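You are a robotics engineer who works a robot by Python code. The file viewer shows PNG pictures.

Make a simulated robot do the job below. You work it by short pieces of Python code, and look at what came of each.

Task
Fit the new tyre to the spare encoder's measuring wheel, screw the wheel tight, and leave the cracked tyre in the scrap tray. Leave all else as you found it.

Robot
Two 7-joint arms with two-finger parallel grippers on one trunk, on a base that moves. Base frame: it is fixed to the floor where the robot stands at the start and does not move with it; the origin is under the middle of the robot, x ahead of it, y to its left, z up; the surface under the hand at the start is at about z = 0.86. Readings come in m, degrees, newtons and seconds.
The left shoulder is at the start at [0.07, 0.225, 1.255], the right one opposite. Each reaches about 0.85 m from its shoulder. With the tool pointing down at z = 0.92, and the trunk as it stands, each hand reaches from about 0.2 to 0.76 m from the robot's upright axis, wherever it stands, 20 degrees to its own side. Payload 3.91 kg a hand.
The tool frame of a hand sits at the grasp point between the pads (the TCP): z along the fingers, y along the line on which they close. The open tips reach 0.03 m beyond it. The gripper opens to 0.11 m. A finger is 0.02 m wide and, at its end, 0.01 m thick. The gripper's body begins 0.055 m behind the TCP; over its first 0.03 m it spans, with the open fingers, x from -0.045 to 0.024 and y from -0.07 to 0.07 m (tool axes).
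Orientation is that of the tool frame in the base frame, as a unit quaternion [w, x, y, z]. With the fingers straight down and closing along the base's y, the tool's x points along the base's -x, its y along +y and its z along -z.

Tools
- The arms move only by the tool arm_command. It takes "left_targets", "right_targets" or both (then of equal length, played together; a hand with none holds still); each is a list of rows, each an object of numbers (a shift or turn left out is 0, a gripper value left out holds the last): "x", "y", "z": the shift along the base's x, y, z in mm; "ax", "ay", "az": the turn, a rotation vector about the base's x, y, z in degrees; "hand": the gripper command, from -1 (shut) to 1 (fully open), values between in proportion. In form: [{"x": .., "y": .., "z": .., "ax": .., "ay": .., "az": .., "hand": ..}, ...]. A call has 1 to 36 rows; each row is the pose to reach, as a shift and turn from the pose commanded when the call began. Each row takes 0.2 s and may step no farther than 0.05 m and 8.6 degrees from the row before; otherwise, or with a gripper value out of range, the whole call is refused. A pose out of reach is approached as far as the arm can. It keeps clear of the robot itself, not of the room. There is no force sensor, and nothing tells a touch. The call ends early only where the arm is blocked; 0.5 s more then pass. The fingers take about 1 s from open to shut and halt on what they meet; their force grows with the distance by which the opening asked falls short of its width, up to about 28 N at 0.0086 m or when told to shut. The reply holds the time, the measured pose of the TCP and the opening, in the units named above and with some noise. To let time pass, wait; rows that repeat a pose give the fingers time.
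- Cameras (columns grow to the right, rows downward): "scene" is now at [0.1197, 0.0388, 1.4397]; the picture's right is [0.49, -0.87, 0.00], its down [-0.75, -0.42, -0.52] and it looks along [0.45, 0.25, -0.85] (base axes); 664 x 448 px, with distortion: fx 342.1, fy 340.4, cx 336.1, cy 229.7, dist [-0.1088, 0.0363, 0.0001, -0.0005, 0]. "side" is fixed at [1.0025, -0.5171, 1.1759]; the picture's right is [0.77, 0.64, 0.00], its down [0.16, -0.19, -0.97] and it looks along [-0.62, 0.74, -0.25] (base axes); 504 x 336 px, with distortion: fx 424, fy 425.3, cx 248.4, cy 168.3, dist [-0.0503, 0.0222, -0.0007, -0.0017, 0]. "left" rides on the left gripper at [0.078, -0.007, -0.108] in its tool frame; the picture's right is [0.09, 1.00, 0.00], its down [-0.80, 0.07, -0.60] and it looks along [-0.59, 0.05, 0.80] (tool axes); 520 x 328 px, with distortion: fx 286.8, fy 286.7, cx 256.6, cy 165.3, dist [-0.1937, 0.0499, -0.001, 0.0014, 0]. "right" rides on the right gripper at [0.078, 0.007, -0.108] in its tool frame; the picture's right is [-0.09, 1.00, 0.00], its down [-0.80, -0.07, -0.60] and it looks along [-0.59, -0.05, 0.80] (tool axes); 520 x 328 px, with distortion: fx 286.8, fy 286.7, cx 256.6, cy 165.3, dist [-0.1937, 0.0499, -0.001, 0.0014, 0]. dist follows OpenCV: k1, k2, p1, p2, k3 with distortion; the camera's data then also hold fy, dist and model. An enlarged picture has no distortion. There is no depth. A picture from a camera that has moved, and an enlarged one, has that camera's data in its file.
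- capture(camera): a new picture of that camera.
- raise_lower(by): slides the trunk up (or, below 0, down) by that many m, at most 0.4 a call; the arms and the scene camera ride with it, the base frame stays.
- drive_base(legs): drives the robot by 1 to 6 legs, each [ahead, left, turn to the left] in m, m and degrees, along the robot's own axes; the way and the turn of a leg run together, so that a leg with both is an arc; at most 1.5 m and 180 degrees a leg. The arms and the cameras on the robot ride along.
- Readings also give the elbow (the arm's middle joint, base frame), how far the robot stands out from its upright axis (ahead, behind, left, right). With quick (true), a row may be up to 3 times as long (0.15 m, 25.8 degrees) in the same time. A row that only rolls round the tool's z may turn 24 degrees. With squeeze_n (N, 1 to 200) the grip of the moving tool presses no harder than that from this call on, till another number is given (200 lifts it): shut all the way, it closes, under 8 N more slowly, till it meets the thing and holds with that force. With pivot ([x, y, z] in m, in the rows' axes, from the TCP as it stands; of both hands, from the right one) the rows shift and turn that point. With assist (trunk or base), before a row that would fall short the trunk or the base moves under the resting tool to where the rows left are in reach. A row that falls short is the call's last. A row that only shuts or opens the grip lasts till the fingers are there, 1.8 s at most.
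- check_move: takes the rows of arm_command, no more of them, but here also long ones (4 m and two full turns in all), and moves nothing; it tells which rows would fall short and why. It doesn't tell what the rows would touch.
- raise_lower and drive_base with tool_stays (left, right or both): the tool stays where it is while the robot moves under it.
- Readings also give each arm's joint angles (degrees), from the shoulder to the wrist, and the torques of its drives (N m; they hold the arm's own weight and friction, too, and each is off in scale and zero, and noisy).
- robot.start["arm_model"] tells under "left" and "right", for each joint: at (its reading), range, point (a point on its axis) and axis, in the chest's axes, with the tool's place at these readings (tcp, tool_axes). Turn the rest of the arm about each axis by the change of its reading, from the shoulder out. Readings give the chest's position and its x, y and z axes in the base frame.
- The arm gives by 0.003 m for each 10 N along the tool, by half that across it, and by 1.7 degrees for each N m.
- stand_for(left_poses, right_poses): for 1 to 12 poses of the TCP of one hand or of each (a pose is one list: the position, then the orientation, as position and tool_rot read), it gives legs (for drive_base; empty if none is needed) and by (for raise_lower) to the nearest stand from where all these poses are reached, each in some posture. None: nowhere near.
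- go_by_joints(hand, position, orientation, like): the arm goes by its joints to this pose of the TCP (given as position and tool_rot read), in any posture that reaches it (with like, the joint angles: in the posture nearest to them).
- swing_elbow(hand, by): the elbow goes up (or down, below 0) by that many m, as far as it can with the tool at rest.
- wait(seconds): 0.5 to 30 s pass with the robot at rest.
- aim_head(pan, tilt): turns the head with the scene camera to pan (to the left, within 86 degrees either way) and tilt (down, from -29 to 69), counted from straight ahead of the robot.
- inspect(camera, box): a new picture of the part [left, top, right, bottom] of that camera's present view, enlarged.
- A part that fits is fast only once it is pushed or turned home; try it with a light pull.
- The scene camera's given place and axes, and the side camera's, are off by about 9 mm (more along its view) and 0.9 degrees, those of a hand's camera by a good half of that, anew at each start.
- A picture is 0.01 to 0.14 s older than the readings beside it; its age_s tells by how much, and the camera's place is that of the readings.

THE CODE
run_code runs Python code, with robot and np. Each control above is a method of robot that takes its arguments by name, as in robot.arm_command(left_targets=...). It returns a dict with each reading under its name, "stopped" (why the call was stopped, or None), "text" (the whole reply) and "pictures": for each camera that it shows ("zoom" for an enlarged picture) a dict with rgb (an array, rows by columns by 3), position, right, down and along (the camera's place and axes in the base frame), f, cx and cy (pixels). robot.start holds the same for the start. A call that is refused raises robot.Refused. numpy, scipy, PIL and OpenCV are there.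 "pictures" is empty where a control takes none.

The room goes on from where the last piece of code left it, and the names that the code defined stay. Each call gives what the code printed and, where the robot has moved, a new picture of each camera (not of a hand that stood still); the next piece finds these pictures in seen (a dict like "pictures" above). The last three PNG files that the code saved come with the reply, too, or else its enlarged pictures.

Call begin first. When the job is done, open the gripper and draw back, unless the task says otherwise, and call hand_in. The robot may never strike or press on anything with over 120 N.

Request:
begin()

```text
The code runs in /workdir/runs/start0.
t: 0.0
left_position: [0.3356, 0.388, 1.1103]
left_tool_rot: [-0.001, 0.0, 1.0, -0.001]
left_gripper_width: 0.1099
left_joint angles: [11.8, 127.9, -7.1, 128.3, -69.9, 32.5, 127.8]
left_joint torques: [6.86, 9.55, 5.97, -3.38, 0.0, -0.04, 0.18]
left_elbow: [0.0525, 0.4631, 1.4382]
right_position: [0.3082, 0.0064, 1.047]
right_tool_rot: [-0.001, -0.001, 1.0, -0.001]
right_gripper_width: 0.11
right_joint angles: [105.9, 14.2, -91.3, 122.9, -83.7, 14.2, -160.7]
right_joint torques: [12.36, 2.1, 7.68, -1.56, 0.03, -0.06, -0.04]
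right_elbow: [0.3564, -0.2787, 1.3348]
trunk travel left (down, up): [-0.75, 0.19]
robot x, y, heading: [-0.0038, 0.0004, -0.0]
stands out: [0.429, 0.265, 0.546, 0.339]
chest position: [0.0046, 0.0022, 1.2539]
chest axes: [[1.0, 0.0, -0.003], [0.0, 1.0, -0.0016], [0.003, 0.0016, 1.0]]
head pan, tilt: [29.1, 58.6]
at 0 s; pictures: scene, right, left, side
```

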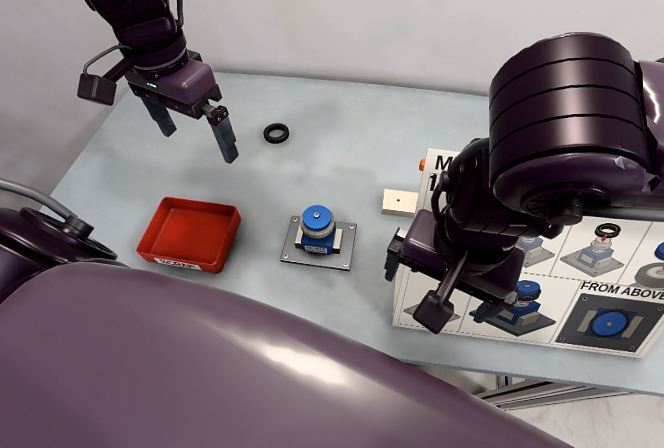

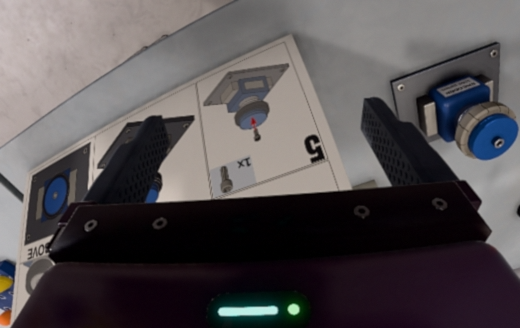

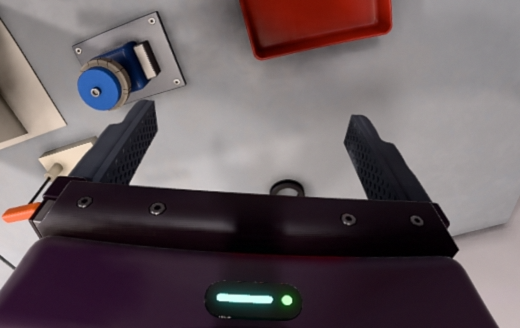

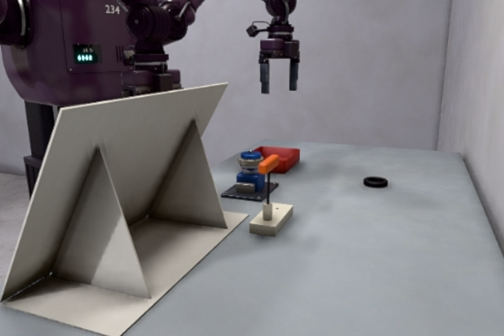

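```python
import cv2, json
from PIL import Image
print(robot.start.keys())
print(robot.start['text'] if 'text' in robot.start else '')
for k,v in robot.start['pictures'].items():
    print(k,{a:(b if a!='rgb' else b.shape) for a,b in v.items()})
print(robot.start['arm_model'])
r=robot.inspect(camera='scene',box=[380,130,664,370])
Image.fromarray(r['pictures']['zoom']['rgb']).save('a.png')
r=robot.inspect(camera='scene',box=[270,190,370,280])
Image.fromarray(r['pictures']['zoom']['rgb']).save('b.png')
r=robot.inspect(camera='side',box=[210,135,320,245])
Image.fromarray(r['pictures']['zoom']['rgb']).save('c.png')
print({a:(b if a!='rgb' else b.shape) for a,b in r['pictures']['zoom'].items()})
```

```text
dict_keys(['stopped', 'text', 't', 'left_position', 'left_tool_rot', 'left_gripper_width', 'left_joint angles', 'left_joint torques', 'left_elbow', 'right_position', 'right_tool_rot', 'right_gripper_width', 'right_joint angles', 'right_joint torques', 'right_elbow', 'trunk travel left (down, up)', 'robot x, y, heading', 'stands out', 'chest position', 'chest axes', 'head pan, tilt', 'pictures', 'arm_model'])
t: 0.0
left_position: [0.3356, 0.388, 1.1103]
left_tool_rot: [-0.001, 0.0, 1.0, -0.001]
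left_gripper_width: 0.1099
left_joint angles: [11.8, 127.9, -7.1, 128.3, -69.9, 32.5, 127.8]
left_joint torques: [6.86, 9.55, 5.97, -3.38, 0.0, -0.04, 0.18]
left_elbow: [0.0525, 0.4631, 1.4382]
right_position: [0.3082, 0.0064, 1.047]
right_tool_rot: [-0.001, -0.001, 1.0, -0.001]
right_gripper_width: 0.11
right_joint angles: [105.9, 14.2, -91.3, 122.9, -83.7, 14.2, -160.7]
right_joint torques: [12.36, 2.1, 7.68, -1.56, 0.03, -0.06, -0.04]
right_elbow: [0.3564, -0.2787, 1.3348]
trunk travel left (down, up): [-0.75, 0.19]
robot x, y, heading: [-0.0038, 0.0004, -0.0]
stands out: [0.429, 0.265, 0.546, 0.339]
chest position: [0.0046, 0.0022, 1.2539]
chest axes: [[1.0, 0.0, -0.003], [0.0, 1.0, -0.0016], [0.003, 0.0016, 1.0]]
head pan, tilt: [29.1, 58.6]
scene {'position': array([0.1197, 0.0388, 1.4397]), 'right': array([ 0.4857, -0.8741,  0.    ]), 'down': array([-0.7474, -0.4153, -0.5186]), 'along': array([ 0.4533,  0.2519, -0.855 ]), 'f': 342.1, 'cx': 336.1, 'cy': 229.7, 'fy': 340.4, 'dist': array([-1.088e-01,  3.630e-02,  1.000e-04, -5.000e-04,  0.000e+00]), 'model': 'radial', 'age_s': 0.025, 'rgb': (448, 664, 3)}
right {'position': array([0.2295, 0.0124, 1.1549]), 'right': array([ 0.0871,  0.9962, -0.0013]), 'down': array([ 0.8023, -0.0694,  0.593 ]), 'along': array([ 0.5906, -0.0527, -0.8052]), 'f': 286.8, 'cx': 256.6, 'cy': 165.3, 'fy': 286.7, 'dist': array([-0.1937,  0.0499, -0.001 ,  0.0014,  0.    ]), 'model': 'radial', 'age_s': 0.033, 'rgb': (328, 520, 3)}
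left {'position': array([0.2564, 0.382 , 1.219 ]), 'right': array([-0.0874,  0.9962, -0.001 ]), 'down': array([0.802 , 0.0709, 0.593 ]), 'along': array([ 0.5908,  0.051 , -0.8052]), 'f': 286.8, 'cx': 256.6, 'cy': 165.3, 'fy': 286.7, 'dist': array([-0.1937,  0.0499, -0.001 ,  0.0014,  0.    ]), 'model': 'radial', 'age_s': 0.021, 'rgb': (328, 520, 3)}
side {'position': array([ 1.0025, -0.5171,  1.1759]), 'right': array([0.7662, 0.6426, 0.    ]), 'down': array([ 0.1623, -0.1935, -0.9676]), 'along': array([-0.6218,  0.7413, -0.2525]), 'f': 424.0, 'cx': 248.4, 'cy': 168.3, 'fy': 425.3, 'dist': array([-0.0503,  0.0222, -0.0007, -0.0017,  0.    ]), 'model': 'radial', 'age_s': 0.101, 'rgb': (336, 504, 3)}
{'left': {'at': [11.79, 127.86, -7.06, 128.33, -69.93, 32.48, 127.83], 'range': [[-66.0, 170.0], [-23.0, 147.0], [-147.0, 147.0], [2.0, 144.0], [-84.0, 84.0], [-115.0, 115.0], [-172.0, 172.0]], 'point': [[0.0663, 0.1529, 0.0006], [0.0663, 0.2229, 0.0008], [0.0548, 0.2939, 0.0549], [0.0479, 0.461, 0.1835], [0.3023, 0.3518, 0.1127], [0.3273, 0.3837, 0.0497], [0.3276, 0.3838, -0.0053]], 'axis': [[0.0, -1.0, -0.0016], [0.9783, -0.0003, 0.2073], [0.1272, -0.7885, -0.6017], [0.0421, 0.6104, -0.791], [-0.5147, -0.6653, -0.5408], [-0.7898, 0.6133, -0.0027], [-0.0048, -0.0019, 1.0]], 'slides': [False, False, False, False, False, False, False], 'tcp': [0.3282, 0.3841, -0.1403], 'tool_axes': [[-1.0, -0.0001, -0.0048], [-0.0001, 1.0, 0.0019], [0.0048, 0.0019, -1.0]]}, 'right': {'at': [105.9, 14.16, -91.32, 122.86, -83.69, 14.21, -160.69], 'range': [[-66.0, 170.0], [-23.0, 147.0], [-147.0, 147.0], [2.0, 144.0], [-84.0, 84.0], [-115.0, 115.0], [-172.0, 172.0]], 'point': [[0.0663, -0.1571, 0.0001], [0.0663, -0.2271, 0.0], [0.1501, -0.2491, 0.0241], [0.3506, -0.2812, 0.0814], [0.2826, -0.0048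, 0.0562], [0.3003, 0.0014, -0.0164], [0.3006, 0.0016, -0.0714]], 'axis': [[0.0, -1.0, -0.0016], [0.2768, 0.0016, -0.9609], [0.9317, -0.245, 0.268], [-0.2713, 0.0208, 0.9623], [0.9136, 0.3201, 0.2507], [-0.3308, 0.9437, 0.0006], [0.0049, 0.0024, -1.0]], 'slides': [False, False, False, False, False, False, False], 'tcp': [0.3013, 0.0019, -0.2064], 'tool_axes': [[-1.0, -0.0001, -0.0049], [-0.0001, 1.0, 0.0024], [0.0049, 0.0024, -1.0]]}}
{'position': array([ 1.0025, -0.5171,  1.1759]), 'right': array([0.7662, 0.6426, 0.    ]), 'down': array([ 0.1623, -0.1935, -0.9676]), 'along': array([-0.6218,  0.7413, -0.2525]), 'f': 1278.5, 'cx': 201.5, 'cy': 100.1, 'age_s': 0.101, 'rgb': (332, 504, 3)}
at 0 s; pictures: a.png, b.png, c.png
```

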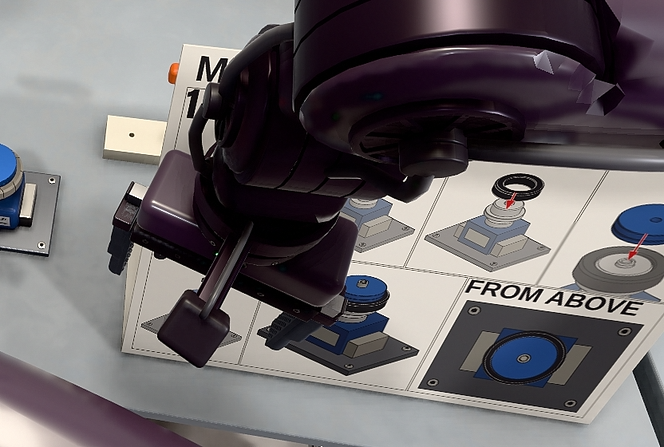

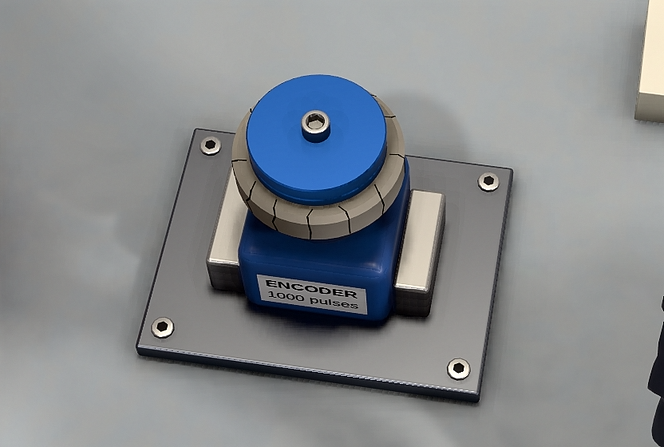

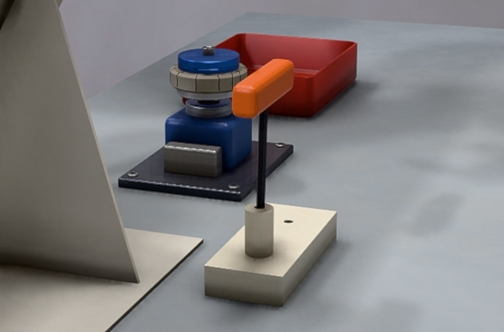

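```python
from scipy.spatial.transform import Rotation as R
import time
S={'r':robot.start}
def q2R(q): return R.from_quat([q[1],q[2],q[3],q[0]])
def R2q(r):
    q=r.as_quat(); return [q[3],q[0],q[1],q[2]]
def brief(r):
    print('t',r['t'],'stopped',r.get('stopped'))
    for h in ('left','right'):
        print(h,r[h+'_position'],r[h+'_tool_rot'],r[h+'_gripper_width'],r[h+'_joint angles'])
def rows_lin(d=(0,0,0),rv=(0,0,0),hand=None,step=30.,astep=7.,n=None):
    d=np.array(d,float);rv=np.array(rv,float)
    if n is None: n=int(max(1,np.ceil(np.linalg.norm(d)/step),np.ceil(np.linalg.norm(rv)/astep)))
    out=[]
    for i in range(1,n+1):
        f=i/n
        row=dict(x=d[0]*f,y=d[1]*f,z=d[2]*f,ax=rv[0]*f,ay=rv[1]*f,az=rv[2]*f)
        if hand is not None: row['hand']=hand
        out.append(row)
    return out
def cmd(h,rows,**kw):
    r=robot.arm_command(**{h+'_targets':rows},**kw); S['r']=r
    if r['stopped']: print('STOPPED',r['stopped'])
    return r
def zoom(cam,box,name):
    r=robot.inspect(camera=cam,box=box)
    p=r['pictures']['zoom']
    Image.fromarray(p['rgb']).save(name)
    return p
print(robot.check_move(right_targets=[dict(z=150),dict(z=150,x=-50,y=-350)])['text'])
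r=cmd('right',rows_lin((-20,0,150)))
brief(r)
```

```text
right hand would fall short: row 2 (row 2: joint 1, 7 at its end (1 is at the shoulder); short by 0.214 m and 0.0 degrees; another posture of the arm reaches the last pose; with assist the robot looks for a place from which the rows are in reach)
t 2.5 stopped None
left [0.3356, 0.3877, 1.1103] [-0.001, 0.0, 1.0, -0.001] 0.1099 [11.6, 127.9, -6.9, 128.2, -69.9, 32.6, 127.8]
right [0.2879, 0.0046, 1.1982] [-0.001, -0.001, 1.0, -0.001] 0.11 [143.5, 18.0, -94.4, 121.6, -69.5, 49.2, -159.0]
at 2 s; pictures: scene, right, side
```

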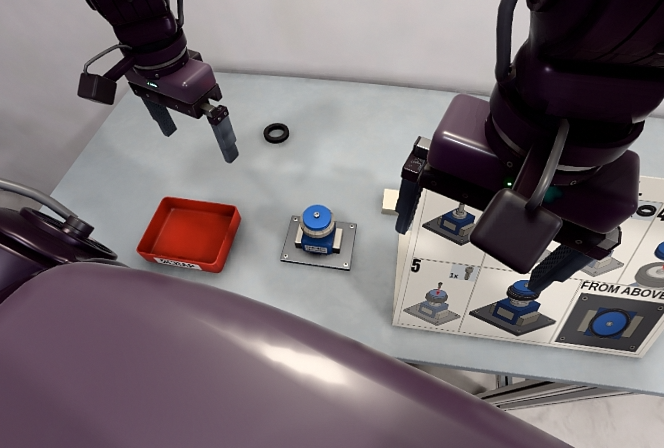

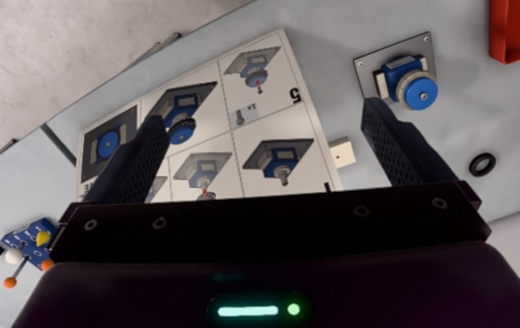

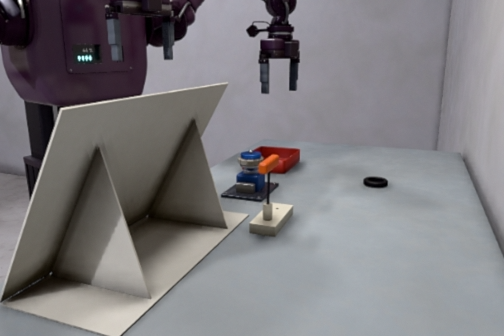

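```python
for t in [dict(y=-150),dict(y=-250,az=-45),dict(y=-300,az=-60,x=50),dict(y=-300,az=60,x=50),dict(y=-350,x=0,az=-90),dict(y=-350,x=0,az=90)]:
    print(t,robot.check_move(right_targets=[t])['text'])
```

```text
{'y': -150} right hand would fall short: row 1 (row 1: joint 1, 7 at its end (1 is at the shoulder); short by 0.014 m and 0.0 degrees; another posture of the arm reaches the last pose; with assist the robot looks for a place from which the rows are in reach)
{'y': -250, 'az': -45} right hand would fall short: row 1 (row 1: joint 1, 5 at its end (1 is at the shoulder); short by 0.033 m and 6.0 degrees; another posture of the arm reaches the last pose; with assist the robot looks for a place from which the rows are in reach)
{'y': -300, 'az': -60, 'x': 50} right hand would fall short: row 1 (row 1: joint 1, 5 at its end (1 is at the shoulder); short by 0.061 m and 12.0 degrees; another posture of the arm reaches the last pose; with assist the robot looks for a place from which the rows are in reach)
{'y': -300, 'az': 60, 'x': 50} right hand would fall short: row 1 (row 1: joint 1, 7 at its end (1 is at the shoulder); short by 0.237 m and 47.0 degrees; another posture of the arm reaches the last pose; with assist the robot looks for a place from which the rows are in reach)
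{'y': -350, 'x': 0, 'az': -90} right hand would fall short: row 1 (row 1: joint 1, 5 at its end (1 is at the shoulder); short by 0.132 m and 34.0 degrees; another posture of the arm reaches the last pose; with assist the robot looks for a place from which the rows are in reach)
{'y': -350, 'x': 0, 'az': 90} right hand would fall short: row 1 (row 1: joint 1, 7 at its end (1 is at the shoulder); short by 0.286 m and 73.0 degrees; another posture of the arm reaches the last pose; with assist the robot looks for a place from which the rows are in reach)
at 2 s; pictures: scene, side
```

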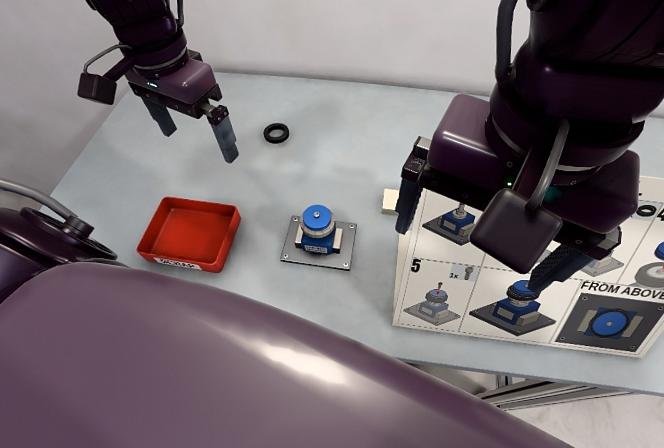

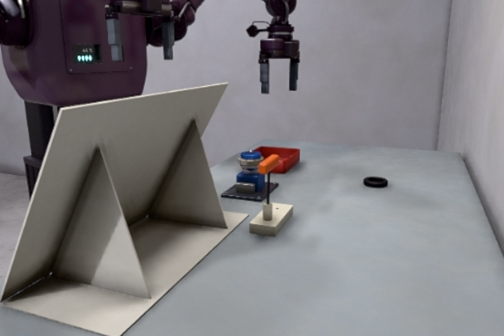

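```python
r=robot.raise_lower(by=0.1); brief(r)
try:
    r=robot.go_by_joints(hand='right',position=[0.30,-0.42,1.29],orientation=[0,0,1,0]); brief(r); S['r']=r
except robot.Refused as e: print(e)
```

```text
t 4.2 stopped None
left [0.3351, 0.3863, 1.2096] [-0.002, 0.0, 1.0, -0.001] 0.1099 [11.6, 127.9, -7.0, 128.2, -69.9, 32.5, 127.8]
right [0.2885, 0.0048, 1.2964] [-0.002, -0.001, 1.0, -0.002] 0.11 [143.9, 17.9, -95.0, 121.8, -68.7, 49.2, -158.7]
t 10.6 stopped None
left [0.3348, 0.3869, 1.2116] [-0.001, 0.0, 1.0, -0.001] 0.1099 [11.4, 127.9, -6.9, 128.0, -69.9, 32.6, 127.7]
right [0.3001, -0.42, 1.2896] [-0.001, -0.002, 1.0, -0.001] 0.11 [24.7, 135.0, -10.5, 123.8, -80.9, 44.0, 113.0]
at 11 s; pictures: scene, right, left, side
```

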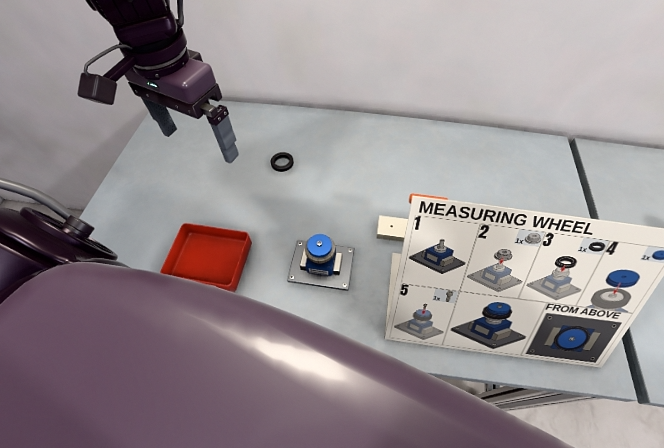

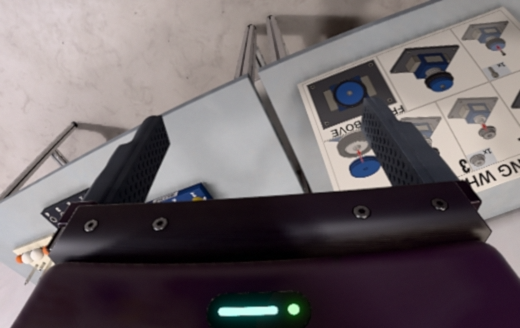

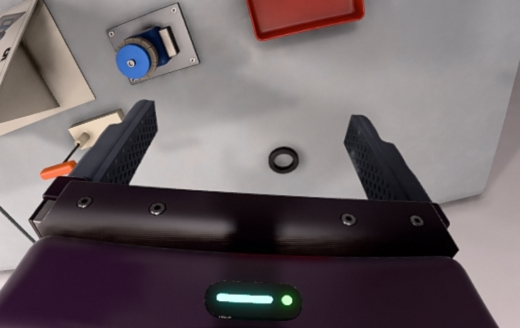

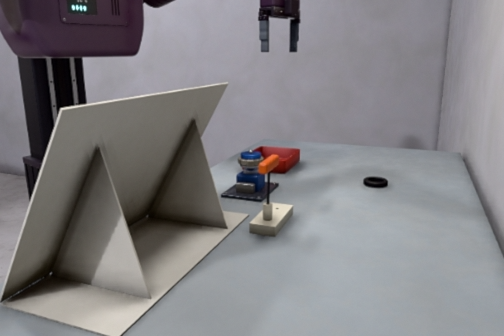

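```python
r=robot.aim_head(pan=-8,tilt=55)
p=robot.capture(camera='scene')['pictures']['scene']
Image.fromarray(p['rgb']).save('a.png')
```

```text
at 12 s; pictures: scene, side, a.png
```

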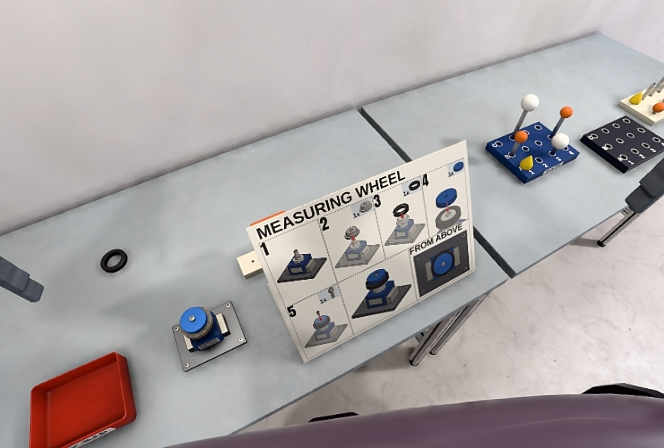

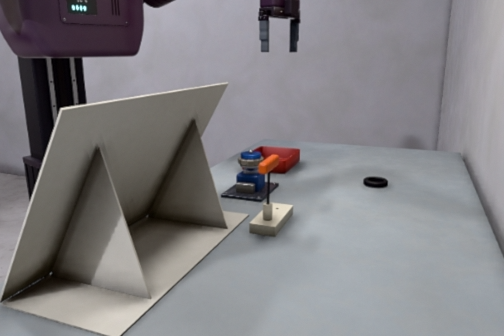

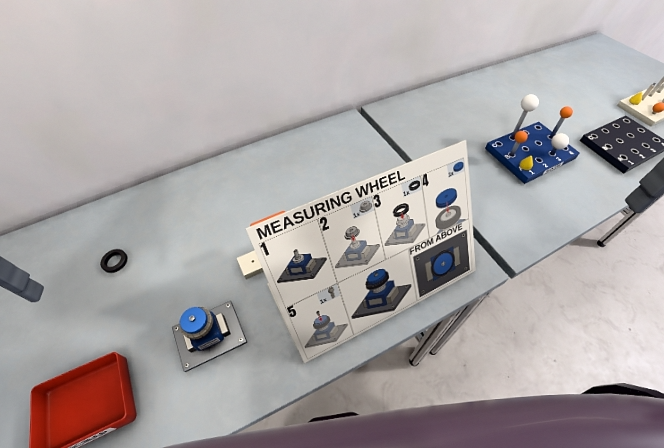

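```python
zoom('scene',[255,195,385,295],'a.png')
zoom('scene',[365,150,485,250],'b.png')
zoom('scene',[275,255,425,365],'c.png')
```

```text
at 12 s; pictures: a.png, b.png, c.png
```

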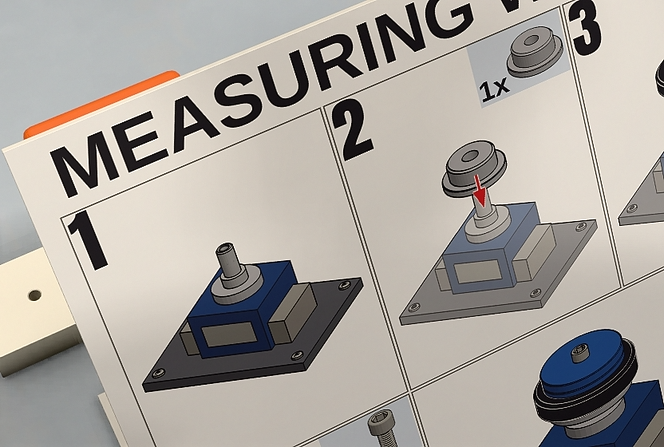

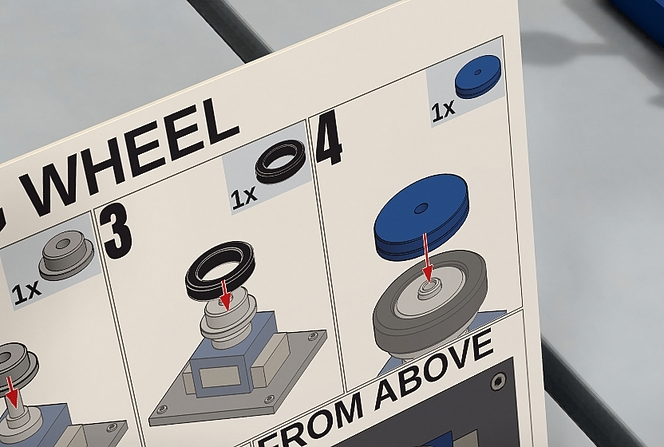

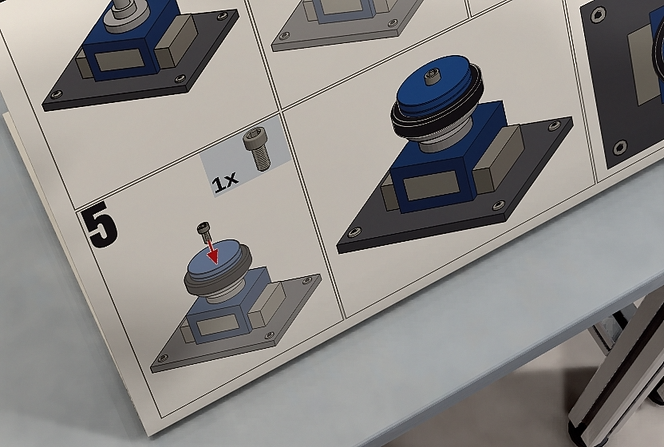

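```python
zoom('scene',[385,195,430,245],'a.png')
zoom('scene',[425,180,475,235],'b.png')
zoom('side',[225,143,285,203],'c.png')
```

```text
at 12 s; pictures: a.png, b.png, c.png
```

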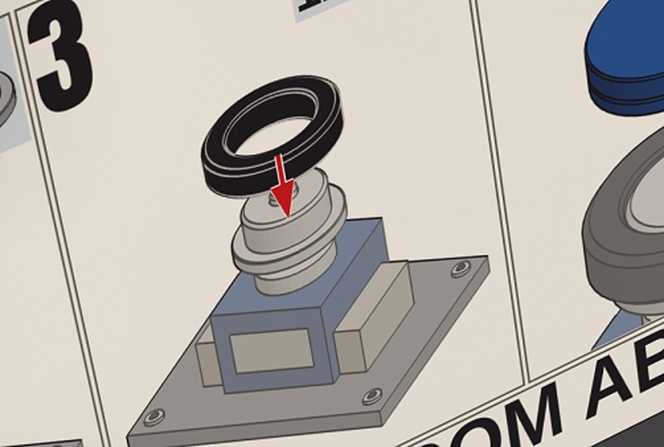

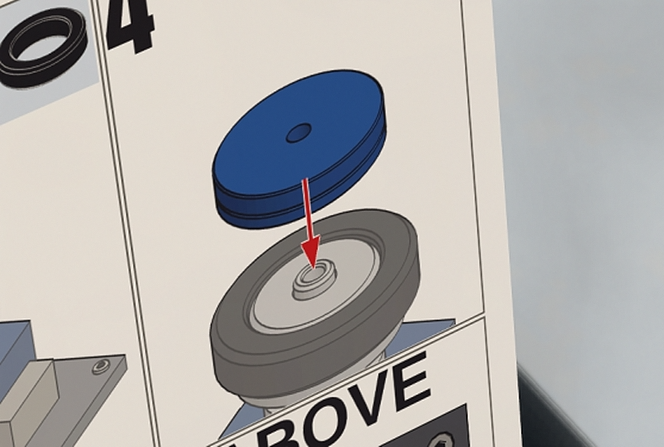

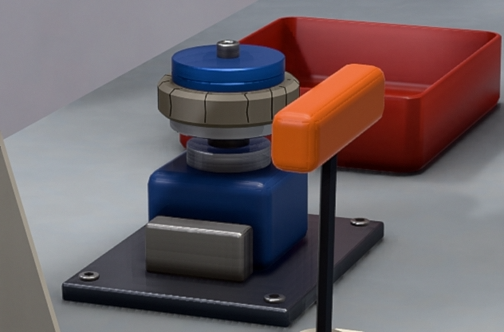

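```python
def Kd(p):
    K=np.array([[p['f'],0,p['cx']],[0,p.get('fy',p['f']),p['cy']],[0,0,1.]])
    return K,np.array(p.get('dist',np.zeros(5)),float)
def camR(p): return np.array([p['right'],p['down'],p['along']],float).T
def ray(p,uv):
    K,d=Kd(p)
    n=cv2.undistortPointsIter(np.array([[uv]],float),K,d,None,None,(3,50,1e-9))[0,0]
    v=camR(p)@np.array([n[0],n[1],1.]); return np.array(p['position'],float),v/np.linalg.norm(v)
def onz(p,uv,z):
    o,v=ray(p,uv); return o+v*(z-o[2])/v[2]
def tri(obs):
    A=np.zeros((3,3));b=np.zeros(3)
    rs=[ray(p,uv) for p,uv in obs]
    for o,v in rs:
        M=np.eye(3)-np.outer(v,v);A+=M;b+=M@o
    X=np.linalg.solve(A,b)
    return X,[round(float(np.linalg.norm(np.cross(X-o,v))*1000),2) for o,v in rs]
def proj(p,X):
    K,d=Kd(p)
    Xc=(np.atleast_2d(X)-np.array(p['position']))@camR(p)
    return cv2.projectPoints(Xc,np.zeros(3),np.zeros(3),K,d)[0][:,0]
np.set_printoptions(precision=4,suppress=True,linewidth=160)
P0=robot.start['pictures']
print('screw',tri([(P0['scene'],(316.5,214)),(P0['left'],(95.5,91)),(P0['right'],(499,143)),(P0['side'],(251,150.5))]))
print('tyre',tri([(P0['scene'],(276,132)),(P0['side'],(375.5,180))]))
print('hole',tri([(P0['scene'],(398.5,200)),(P0['side'],(277,208.5))]))
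for uv in [(165,197),(239,207),(221,266),(137,250)]: print('tray',onz(P0['scene'],uv,0.895))
for uv in [(292,216),(356,224),(349,269),(281,259)]: print('plate',onz(P0['scene'],uv,0.866))
ps=robot.capture(camera='scene')['pictures']['scene']
print('board TL',tri([(ps,(246,223)),(P0['side'],(228,83))]))
print('board TR',tri([(ps,(467,141)),(P0['side'],(60,109))]))
print('board BL',onz(ps,(305,362),0.86),'BR',onz(ps,(476,272),0.86))
print('board foot',onz(P0['side'],(248,214),0.862),onz(P0['side'],(123,335),0.862))
print('table edge',onz(ps,(508,279),0.86),onz(ps,(230,432),0.86))
print('key base', onz(P0['side'],(267,218),0.877))
```

```text
screw (array([0.3758, 0.2277, 0.9603]), [9.4, 7.23, 7.74, 8.84])
tyre (array([0.5914, 0.4651, 0.8769]), [4.46, 4.46])
hole (array([0.5358, 0.1268, 0.8863]), [0.63, 0.63])
tray [0.3078 0.5415 0.895 ]
tray [0.3618 0.3909 0.895 ]
tray [0.2435 0.3407 0.895 ]
tray [0.19   0.5012 0.895 ]
plate [0.4091 0.3012 0.866 ]
plate [0.4546 0.1798 0.866 ]
plate [0.3612 0.1459 0.866 ]
plate [0.3175 0.2666 0.866 ]
board TL (array([0.4489, 0.0825, 1.1291]), [0.39, 0.39])
board TR (array([ 0.5865, -0.3178,  1.1274]), [2.98, 2.98])
board BL [0.2993 0.0265 0.86  ] BR [ 0.4417 -0.377   0.86  ]
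board foot [0.4698 0.1167 0.862 ] [ 0.6145 -0.2837  0.862 ]
table edge [ 0.4131 -0.4451  0.86  ] [0.1923 0.1709 0.86  ]
key base [0.5373 0.0934 0.877 ]
at 12 s; pictures: none, as the robot has not moved
```

```python
AM=robot.start['arm_model']
def fk(h,q,full=False):
    m=AM[h]; T=np.eye(4); pts=[];axs=[]
    for i in range(7):
        a=np.array(m['axis'][i]);a=a/np.linalg.norm(a);p=np.array(m['point'][i])
        pts.append(T[:3,:3]@p+T[:3,3]);axs.append(T[:3,:3]@a)
        Ri=R.from_rotvec(a*np.radians(q[i]-m['at'][i])).as_matrix()
        Ti=np.eye(4);Ti[:3,:3]=Ri;Ti[:3,3]=p-Ri@p
        T=T@Ti
    pos=T[:3,:3]@np.array(m['tcp'])+T[:3,3]
    Rt=T[:3,:3]@np.array(m['tool_axes']).T
    return (pos,Rt,np.array(pts),np.array(axs)) if full else (pos,Rt)
def state():
    r=robot.wait(seconds=0.5);S['r']=r;return r
r=state()
for h in ('left','right'):
    p,Rt=fk(h,r[h+'_joint angles']); C=np.array(r['chest axes']).T
    print(C@p+np.array(r['chest position']),r[h+'_position'],R2q(R.from_matrix(C@Rt)))
RD=R.from_quat([0,1,0,0])  # straight down
def Rz(a): return R.from_euler('z',a,degrees=True)
def down(yaw): return Rz(yaw)*RD
# commanded pose bookkeeping
CMD={'left':[np.array([0.3356,0.388,1.2103]),RD],'right':[np.array([0.30,-0.42,1.29]),RD]}
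def meas(h,r=None):
    r=r or S['r']; return np.array(r[h+'_position']),q2R(r[h+'_tool_rot'])
def delta(h,pos=None,rot=None):
    p,q=meas(h)
    d=(np.array(pos)-p)*1000 if pos is not None else np.zeros(3)
    rv=np.degrees((rot*q.inv()).as_rotvec()) if rot is not None else np.zeros(3)
    return d,rv
def chk(h,pos=None,rot=None):
    d,rv=delta(h,pos,rot)
    return robot.check_move(**{h+'_targets':rows_lin(d,rv,n=6)})['text']
def goto(h,pos=None,rot=None,hand=None,step=25.,astep=6.,**kw):
    d,rv=delta(h,pos,rot)
    n=int(max(1,np.ceil(np.linalg.norm(d)/step),np.ceil(np.linalg.norm(rv)/astep)))
    n=min(n,36)
    return cmd(h,rows_lin(d,rv,hand,n=n),**kw)
print(chk('left',[0.40,0.26,1.06],down(0)))
r=cmd('left',rows_lin((60,-130,-130)));brief(r)
r=robot.aim_head(pan=30,tilt=58)
```

```text
[0.332  0.384  1.2134] [0.3348, 0.3868, 1.2116] [np.float64(0.00043723574155465775), np.float64(-0.00011128694876083674), np.float64(0.9999997908127014), np.float64(-0.0004634810405266236)]
[ 0.2974 -0.422   1.2908] [0.3001, -0.42, 1.2895] [np.float64(0.0009943937466842057), np.float64(-0.0009974753726591339), np.float64(0.9999990081049975), np.float64(-3.602560377532471e-06)]
every row is in reach
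t 15.1 stopped None
left [0.3951, 0.2563, 1.0814] [-0.001, 0.0, 1.0, -0.001] 0.1099 [-41.7, 133.3, 28.2, 124.7, -54.6, 13.6, 154.8]
right [0.3001, -0.4205, 1.2894] [-0.001, -0.002, 1.0, -0.001] 0.11 [25.0, 135.0, -10.6, 123.9, -81.0, 44.2, 112.9]
at 17 s; pictures: scene, left, side
```

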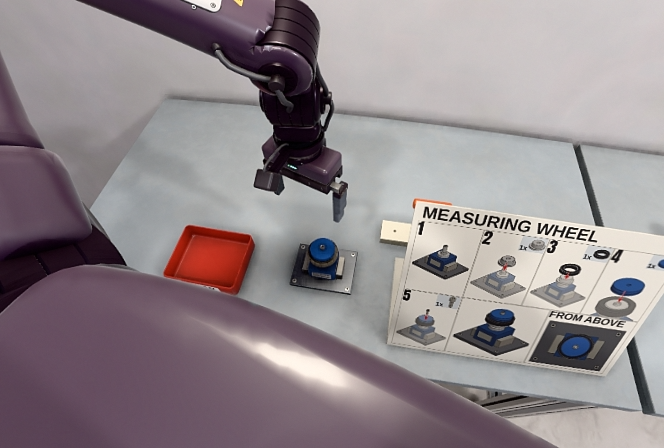

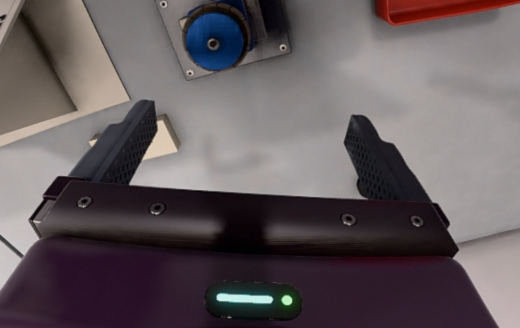

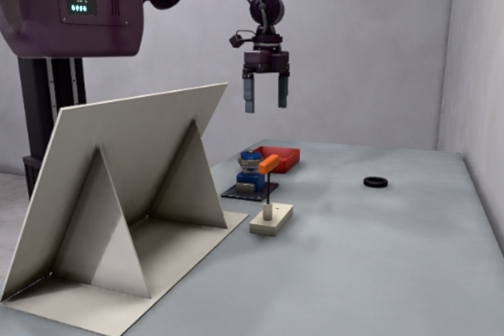

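```python
r=goto('left',[0.355,0.228,1.04],down(0));brief(r)
p=robot.capture(camera='left')['pictures']['left']
uv=proj(p,[0.376,0.228,0.93])[0];print(uv)
z=zoom('left',[int(uv[0]-120),int(max(0,uv[1]-90)),int(uv[0]+120),int(uv[1]+60)],'a.png')
print({a:(b if a!='rgb' else b.shape) for a,b in z.items()})
uv=proj(p,[0.376,0.228,0.955])[0];print(uv)
z=zoom('left',[int(uv[0]-43),int(uv[1]-27),int(uv[0]+43),int(uv[1]+27)],'b.png')
print({a:(b if a!='rgb' else b.shape) for a,b in z.items()})
```

```text
t 17.5 stopped None
left [0.3514, 0.2282, 1.0406] [-0.001, 0.0, 1.0, -0.001] 0.1099 [-49.1, 135.5, 29.3, 131.1, -50.6, 3.8, 162.6]
right [0.2997, -0.4206, 1.2894] [-0.001, -0.002, 1.0, -0.001] 0.11 [24.9, 135.0, -10.6, 123.9, -81.0, 44.1, 112.9]
[253.2243 108.0075]
{'position': array([0.2743, 0.2213, 1.1492]), 'right': array([-0.088 ,  0.9961,  0.0025]), 'down': array([0.8028, 0.0694, 0.5922]), 'along': array([ 0.5898,  0.0541, -0.8058]), 'f': 567.3, 'cx': 269.2, 'cy': 320.8, 'age_s': 0.037, 'rgb': (327, 520, 3)}
[252.9724 121.9806]
{'position': array([0.2743, 0.2213, 1.1492]), 'right': array([-0.088 ,  0.9961,  0.0025]), 'down': array([0.8028, 0.0694, 0.5922]), 'along': array([ 0.5898,  0.0541, -0.8058]), 'f': 1700.8, 'cx': 288.4, 'cy': 429.9, 'age_s': 0.037, 'rgb': (327, 520, 3)}
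at 18 s; pictures: scene, left, side, a.png, b.png
```

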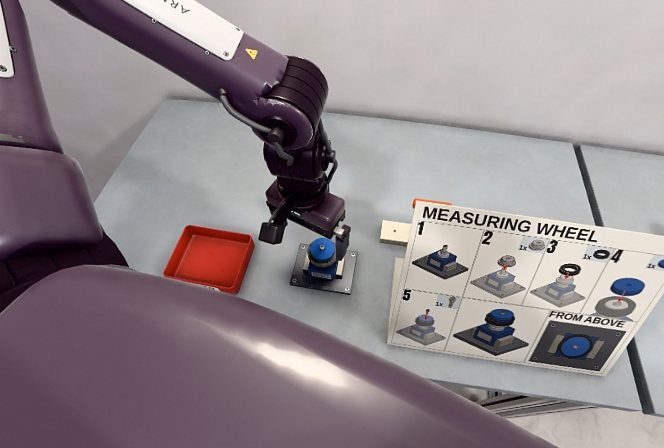

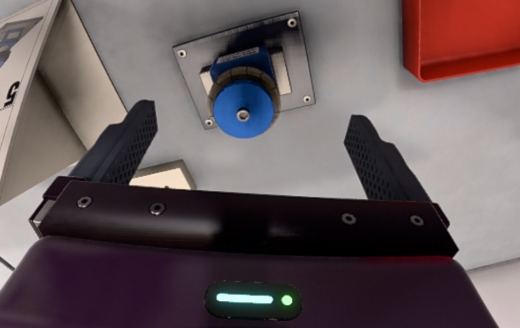

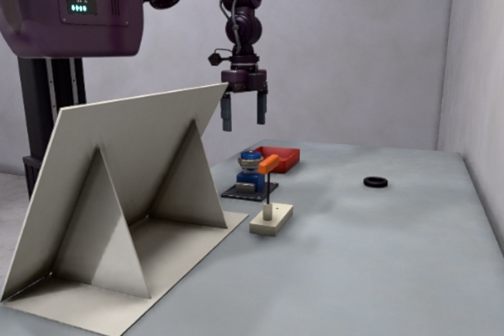

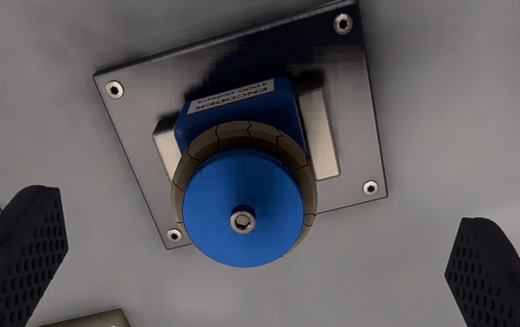

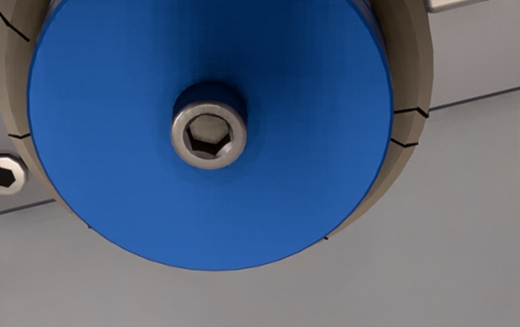

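```python
for i in range(6):
    r=state(); print(r['t'],r['left_position'],r['left_tool_rot'],r['chest position'],r['robot x, y, heading'],r['chest axes'][2])
r=robot.capture(camera='left'); print(r.keys()); print(r['text'])
for i in range(4):
    p=robot.capture(camera='left')['pictures']['left']; print(p['position'],p['right'],p['down'],p['along'])
r=robot.inspect(camera='left',box=[200,80,286,134]); print(r.keys()); print(r['text'])
```

```text
18.0 [0.3516, 0.2285, 1.0409] [-0.001, 0.0, 1.0, -0.001] [0.0024, -0.0017, 1.3539] [-0.0038, 0.0004, -0.0] [0.0026, -0.0005, 1.0]
18.5 [0.3517, 0.2285, 1.041] [-0.001, 0.0, 1.0, -0.001] [0.0024, -0.0017, 1.3539] [-0.0038, 0.0004, -0.0] [0.0026, -0.0005, 1.0]
19.0 [0.3518, 0.2285, 1.0409] [-0.001, 0.0, 1.0, -0.001] [0.0024, -0.0017, 1.3539] [-0.0038, 0.0004, -0.0] [0.0026, -0.0005, 1.0]
19.6 [0.3517, 0.2285, 1.0409] [-0.001, 0.0, 1.0, -0.001] [0.0024, -0.0017, 1.3539] [-0.0038, 0.0004, -0.0] [0.0026, -0.0005, 1.0]
20.1 [0.3517, 0.2285, 1.0409] [-0.001, 0.0, 1.0, -0.001] [0.0024, -0.0017, 1.3539] [-0.0038, 0.0004, -0.0] [0.0026, -0.0005, 1.0]
20.6 [0.3517, 0.2285, 1.0409] [-0.001, 0.0, 1.0, -0.001] [0.0024, -0.0017, 1.3539] [-0.0038, 0.0004, -0.0] [0.0026, -0.0005, 1.0]
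dict_keys(['stopped', 'text', 'taken', 'pictures'])
taken
[0.2747 0.2218 1.1496] [-0.0877  0.9961  0.0009] [0.803  0.0701 0.5918] [ 0.5895  0.0526 -0.8061]
[0.2747 0.2218 1.1496] [-0.0877  0.9961  0.0009] [0.803  0.0701 0.5918] [ 0.5895  0.0526 -0.8061]
[0.2747 0.2218 1.1496] [-0.0877  0.9961  0.0009] [0.803  0.0701 0.5918] [ 0.5895  0.0526 -0.8061]
[0.2747 0.2218 1.1496] [-0.0877  0.9961  0.0009] [0.803  0.0701 0.5918] [ 0.5895  0.0526 -0.8061]
dict_keys(['stopped', 'text', '5.84 times; it has an f, cx and cy of its own', 'pictures'])
5.84 times; it has an f, cx and cy of its own
at 21 s; pictures: scene, side, 049_zoom.png
```

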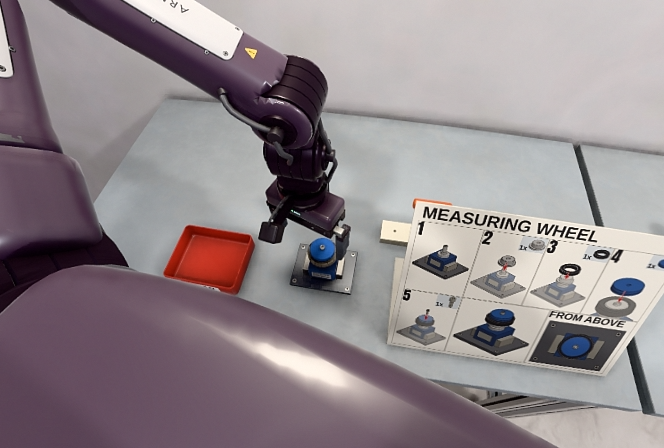

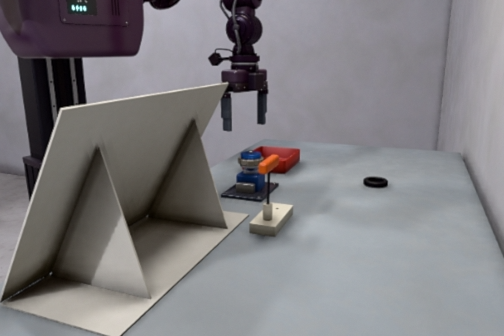

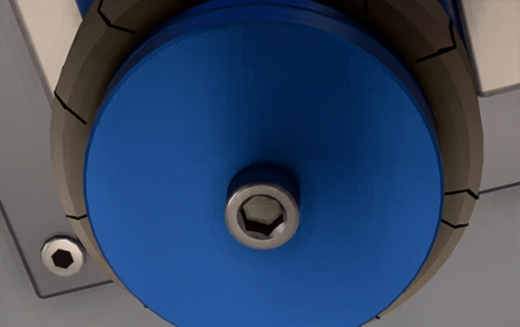

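```python
from scipy import ndimage as ndi
def cap(cam): return robot.capture(camera=cam)['pictures'][cam]
def zoomat(cam,X,p=None,k=6.,name=None):
    p=p or cap(cam)
    H,W=p['rgb'].shape[:2]
    uv=proj(p,X)[0]; w=W/k/2;h=H/k/2
    u=min(max(uv[0],w),W-w);v=min(max(uv[1],h),H-h)
    z=robot.inspect(camera=cam,box=[int(round(u-w)),int(round(v-h)),int(round(u+w)),int(round(v+h))])['pictures']['zoom']
    if name: Image.fromarray(z['rgb']).save(name)
    return z
def findhex(z,X,rad=70):
    g=cv2.cvtColor(z['rgb'],cv2.COLOR_RGB2GRAY).astype(float)
    uv=proj(z,X)[0]
    dist=np.linalg.norm(np.array(X)-z['position']); s=z['f']/dist*1e-3 # px per mm
    best=None
    for th in (35,50,70,90):
        lab,n=ndi.label(g<th)
        for i,sl in enumerate(ndi.find_objects(lab)):
            m=lab[sl]==i+1; a=m.sum()/s/s
            if a<3 or a>20: continue
            cy,cx=ndi.center_of_mass(m);cy+=sl[0].start;cx+=sl[1].start
            if np.hypot(cx-uv[0],cy-uv[1])>rad: continue
            M=lab==i+1
            ring=ndi.binary_dilation(M,iterations=max(3,int(1.0*s)))&~ndi.binary_dilation(M,iterations=2)
            lo=np.percentile(g[ring],10); ins=np.median(g[M])
            if lo<ins+50: continue
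            D=ndi.binary_dilation(M,iterations=3)
            t=(ins+lo)/2
            w=np.clip((t-g)/(0.5*(lo-ins))+0.5,0,1)*D
            cy,cx=ndi.center_of_mass(w)
            sc=lo-ins
            if best is None or sc>best[0]: best=(sc,cx,cy,w.sum()/s/s)
    return best
p=cap('left')
F0=[onz(p,uv,0.868) for uv in [(182,52),(292,22),(307,99),(208,122)]]
print(F0)
def montage(ims,name,cols=2,scale=1.):
    h=max(i.shape[0] for i in ims);w=max(i.shape[1] for i in ims)
    rows=(len(ims)+cols-1)//cols
    M=np.zeros((rows*h,cols*w,3),np.uint8)
    for k,i in enumerate(ims): M[k//cols*h:k//cols*h+i.shape[0],k%cols*w:k%cols*w+i.shape[1]]=i
    if scale!=1: M=cv2.resize(M,None,fx=scale,fy=scale,interpolation=cv2.INTER_AREA if scale<1 else cv2.INTER_CUBIC)
    Image.fromarray(M).save(name)
OBS=[];VIEWS=[]
def collect(cam,F,show=None):
    r=state();p=cap(cam);ims=[];k=0
    VIEWS.append((cam,p,r))
    for j,X in enumerate(F):
        uv=proj(p,X)[0];H,W=p['rgb'].shape[:2]
        if not(5<uv[0]<W-5 and 5<uv[1]<(190 if cam in('left','right') else H-5)): continue
        z=zoomat(cam,X,p); b=findhex(z,X)
        im=z['rgb'].copy()
        if b:
            OBS.append((cam,len(VIEWS)-1,j,{a:v for a,v in z.items() if a!='rgb'},(b[1],b[2])));k+=1
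            cv2.circle(im,(int(b[1]),int(b[2])),2,(255,0,0),-1)
        ims.append(im)
    if show and ims: montage(ims,show)
    return k
print(collect('left',F0,'a.png'))
```

```text
[array([0.3501, 0.1554, 0.868 ]), array([0.3138, 0.2583, 0.868 ]), array([0.3895, 0.2855, 0.868 ]), array([0.4261, 0.1814, 0.868 ])]
4
at 21 s; pictures: scene, side, a.png
```

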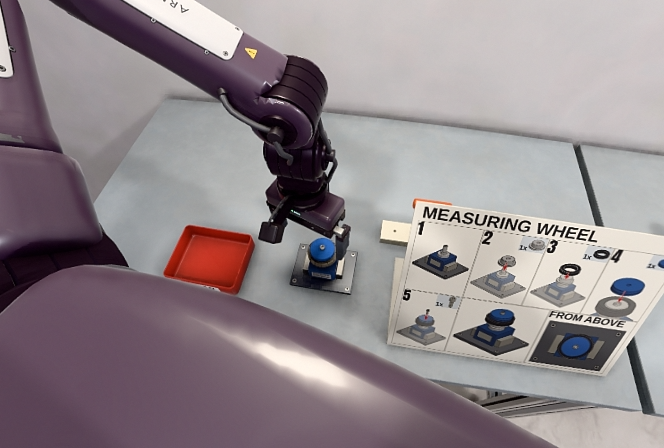

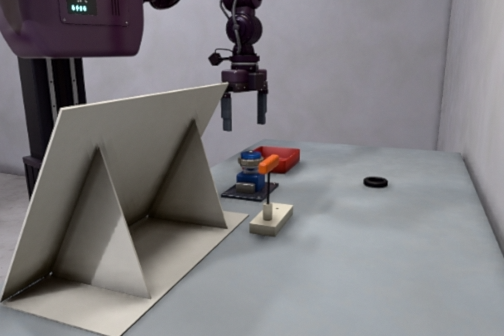

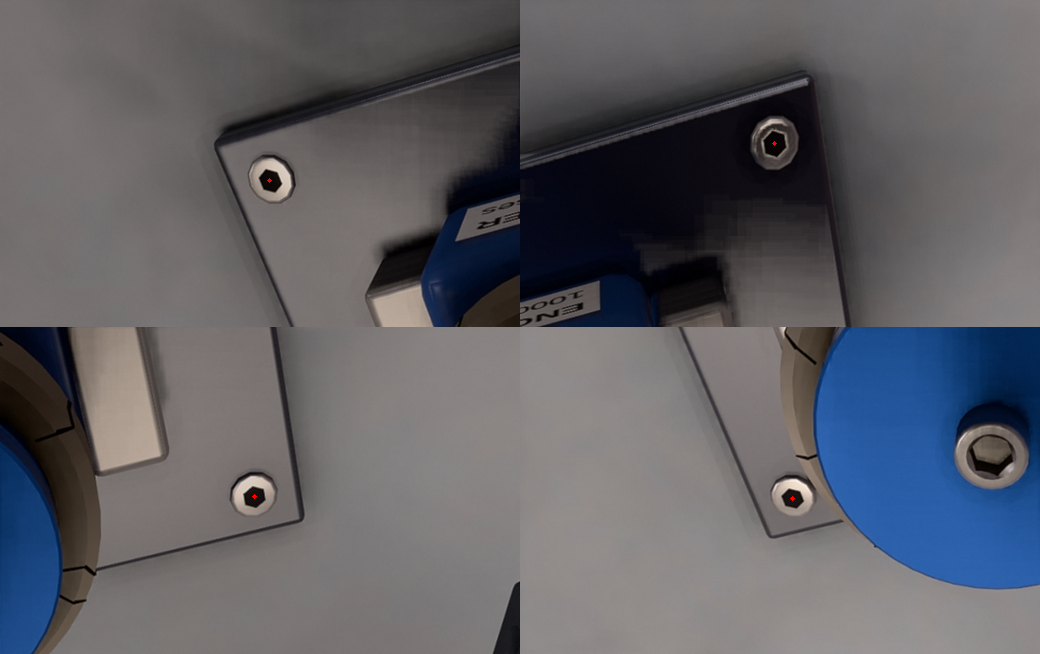

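```python
C0=np.mean(F0,0);print(C0)
TOP=[]
def topshot(cam):
    z=zoomat(cam,[C0[0],C0[1],0.955],k=5); TOP.append((cam,z)); return z
topshot('left')
def viewpose(yaw,tx=0,ty=0,d=0.15,dx=0.0,dy=0.0):
    Rr=down(yaw)*R.from_euler('xy',[tx,ty],degrees=True)
    return np.array([C0[0],C0[1],0.90])-Rr.apply([dx,dy,d]),Rr
for a in [(-50,0,0,0.15,-0.02,0),(-100,0,0,0.14,-0.02,0),(-150,0,0,0.14,-0.02,0),(-190,0,0,0.15,-0.02,0),(-150,0,15,0.2,-0.03,0.0),(-100,0,-20,0.15,-0.02,0),(-60,15,0,0.2,-0.04,0.02)]:
    pos,Rr=viewpose(*a)
    c=chk('left',pos,Rr)
    if 'every' not in c: print(a,c);continue
    r=goto('left',pos,Rr)
    k=collect('left',F0);topshot('left')
    p,q=meas('left')
    print(a,k,(p-pos)*1000,np.degrees((q*Rr.inv()).as_rotvec()),S['r']['left_joint angles'])
montage([z['rgb'] for c,z in TOP],'a.png',cols=3,scale=0.7)
```

```text
[0.3699 0.2201 0.868 ]
(-50, 0, 0, 0.15, -0.02, 0) 3 [ 3.4512 -0.7651 -0.1   ] [-0.0415 -0.3602  0.0493] [-45.9, 135.3, 27.4, 130.7, -50.0, 5.7, 111.3]
(-100, 0, 0, 0.14, -0.02, 0) 2 [-1.6775  1.1596  0.2   ] [ 0.1019  0.235  -0.1395] [-47.2, 138.1, 25.3, 127.5, -46.9, 6.5, 60.1]
(-150, 0, 0, 0.14, -0.02, 0) 4 [-0.625  -0.2442 -0.6   ] [ 0.1403 -0.081   0.0178] [-49.9, 140.0, 28.5, 124.6, -47.3, 7.5, 11.3]
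(-190, 0, 0, 0.15, -0.02, 0) 3 [ 1.9993 -0.0713 -0.2   ] [ 0.03    0.3425 -0.2125] [-51.1, 140.4, 32.8, 123.8, -50.1, 9.5, -27.6]
(-150, 0, 15, 0.2, -0.03, 0.0) 4 [-1.7713  0.1488  0.3503] [-0.1862 -0.1685  0.1433] [-45.6, 137.8, 43.3, 142.5, -64.6, -4.2, 29.6]
(-100, 0, -20, 0.15, -0.02, 0) 2 [0.4233 0.7238 1.4865] [-0.1143  0.0067 -0.2971] [-50.4, 109.5, 29.3, 115.9, -54.1, 18.8, 30.7]
(-60, 15, 0, 0.2, -0.04, 0.02) 4 [-0.603  -0.4079  0.8385] [0.4487 0.0157 0.3579] [-47.2, 124.9, 37.0, 117.1, -67.8, 28.1, 83.5]
at 40 s; pictures: scene, left, side, a.png
```

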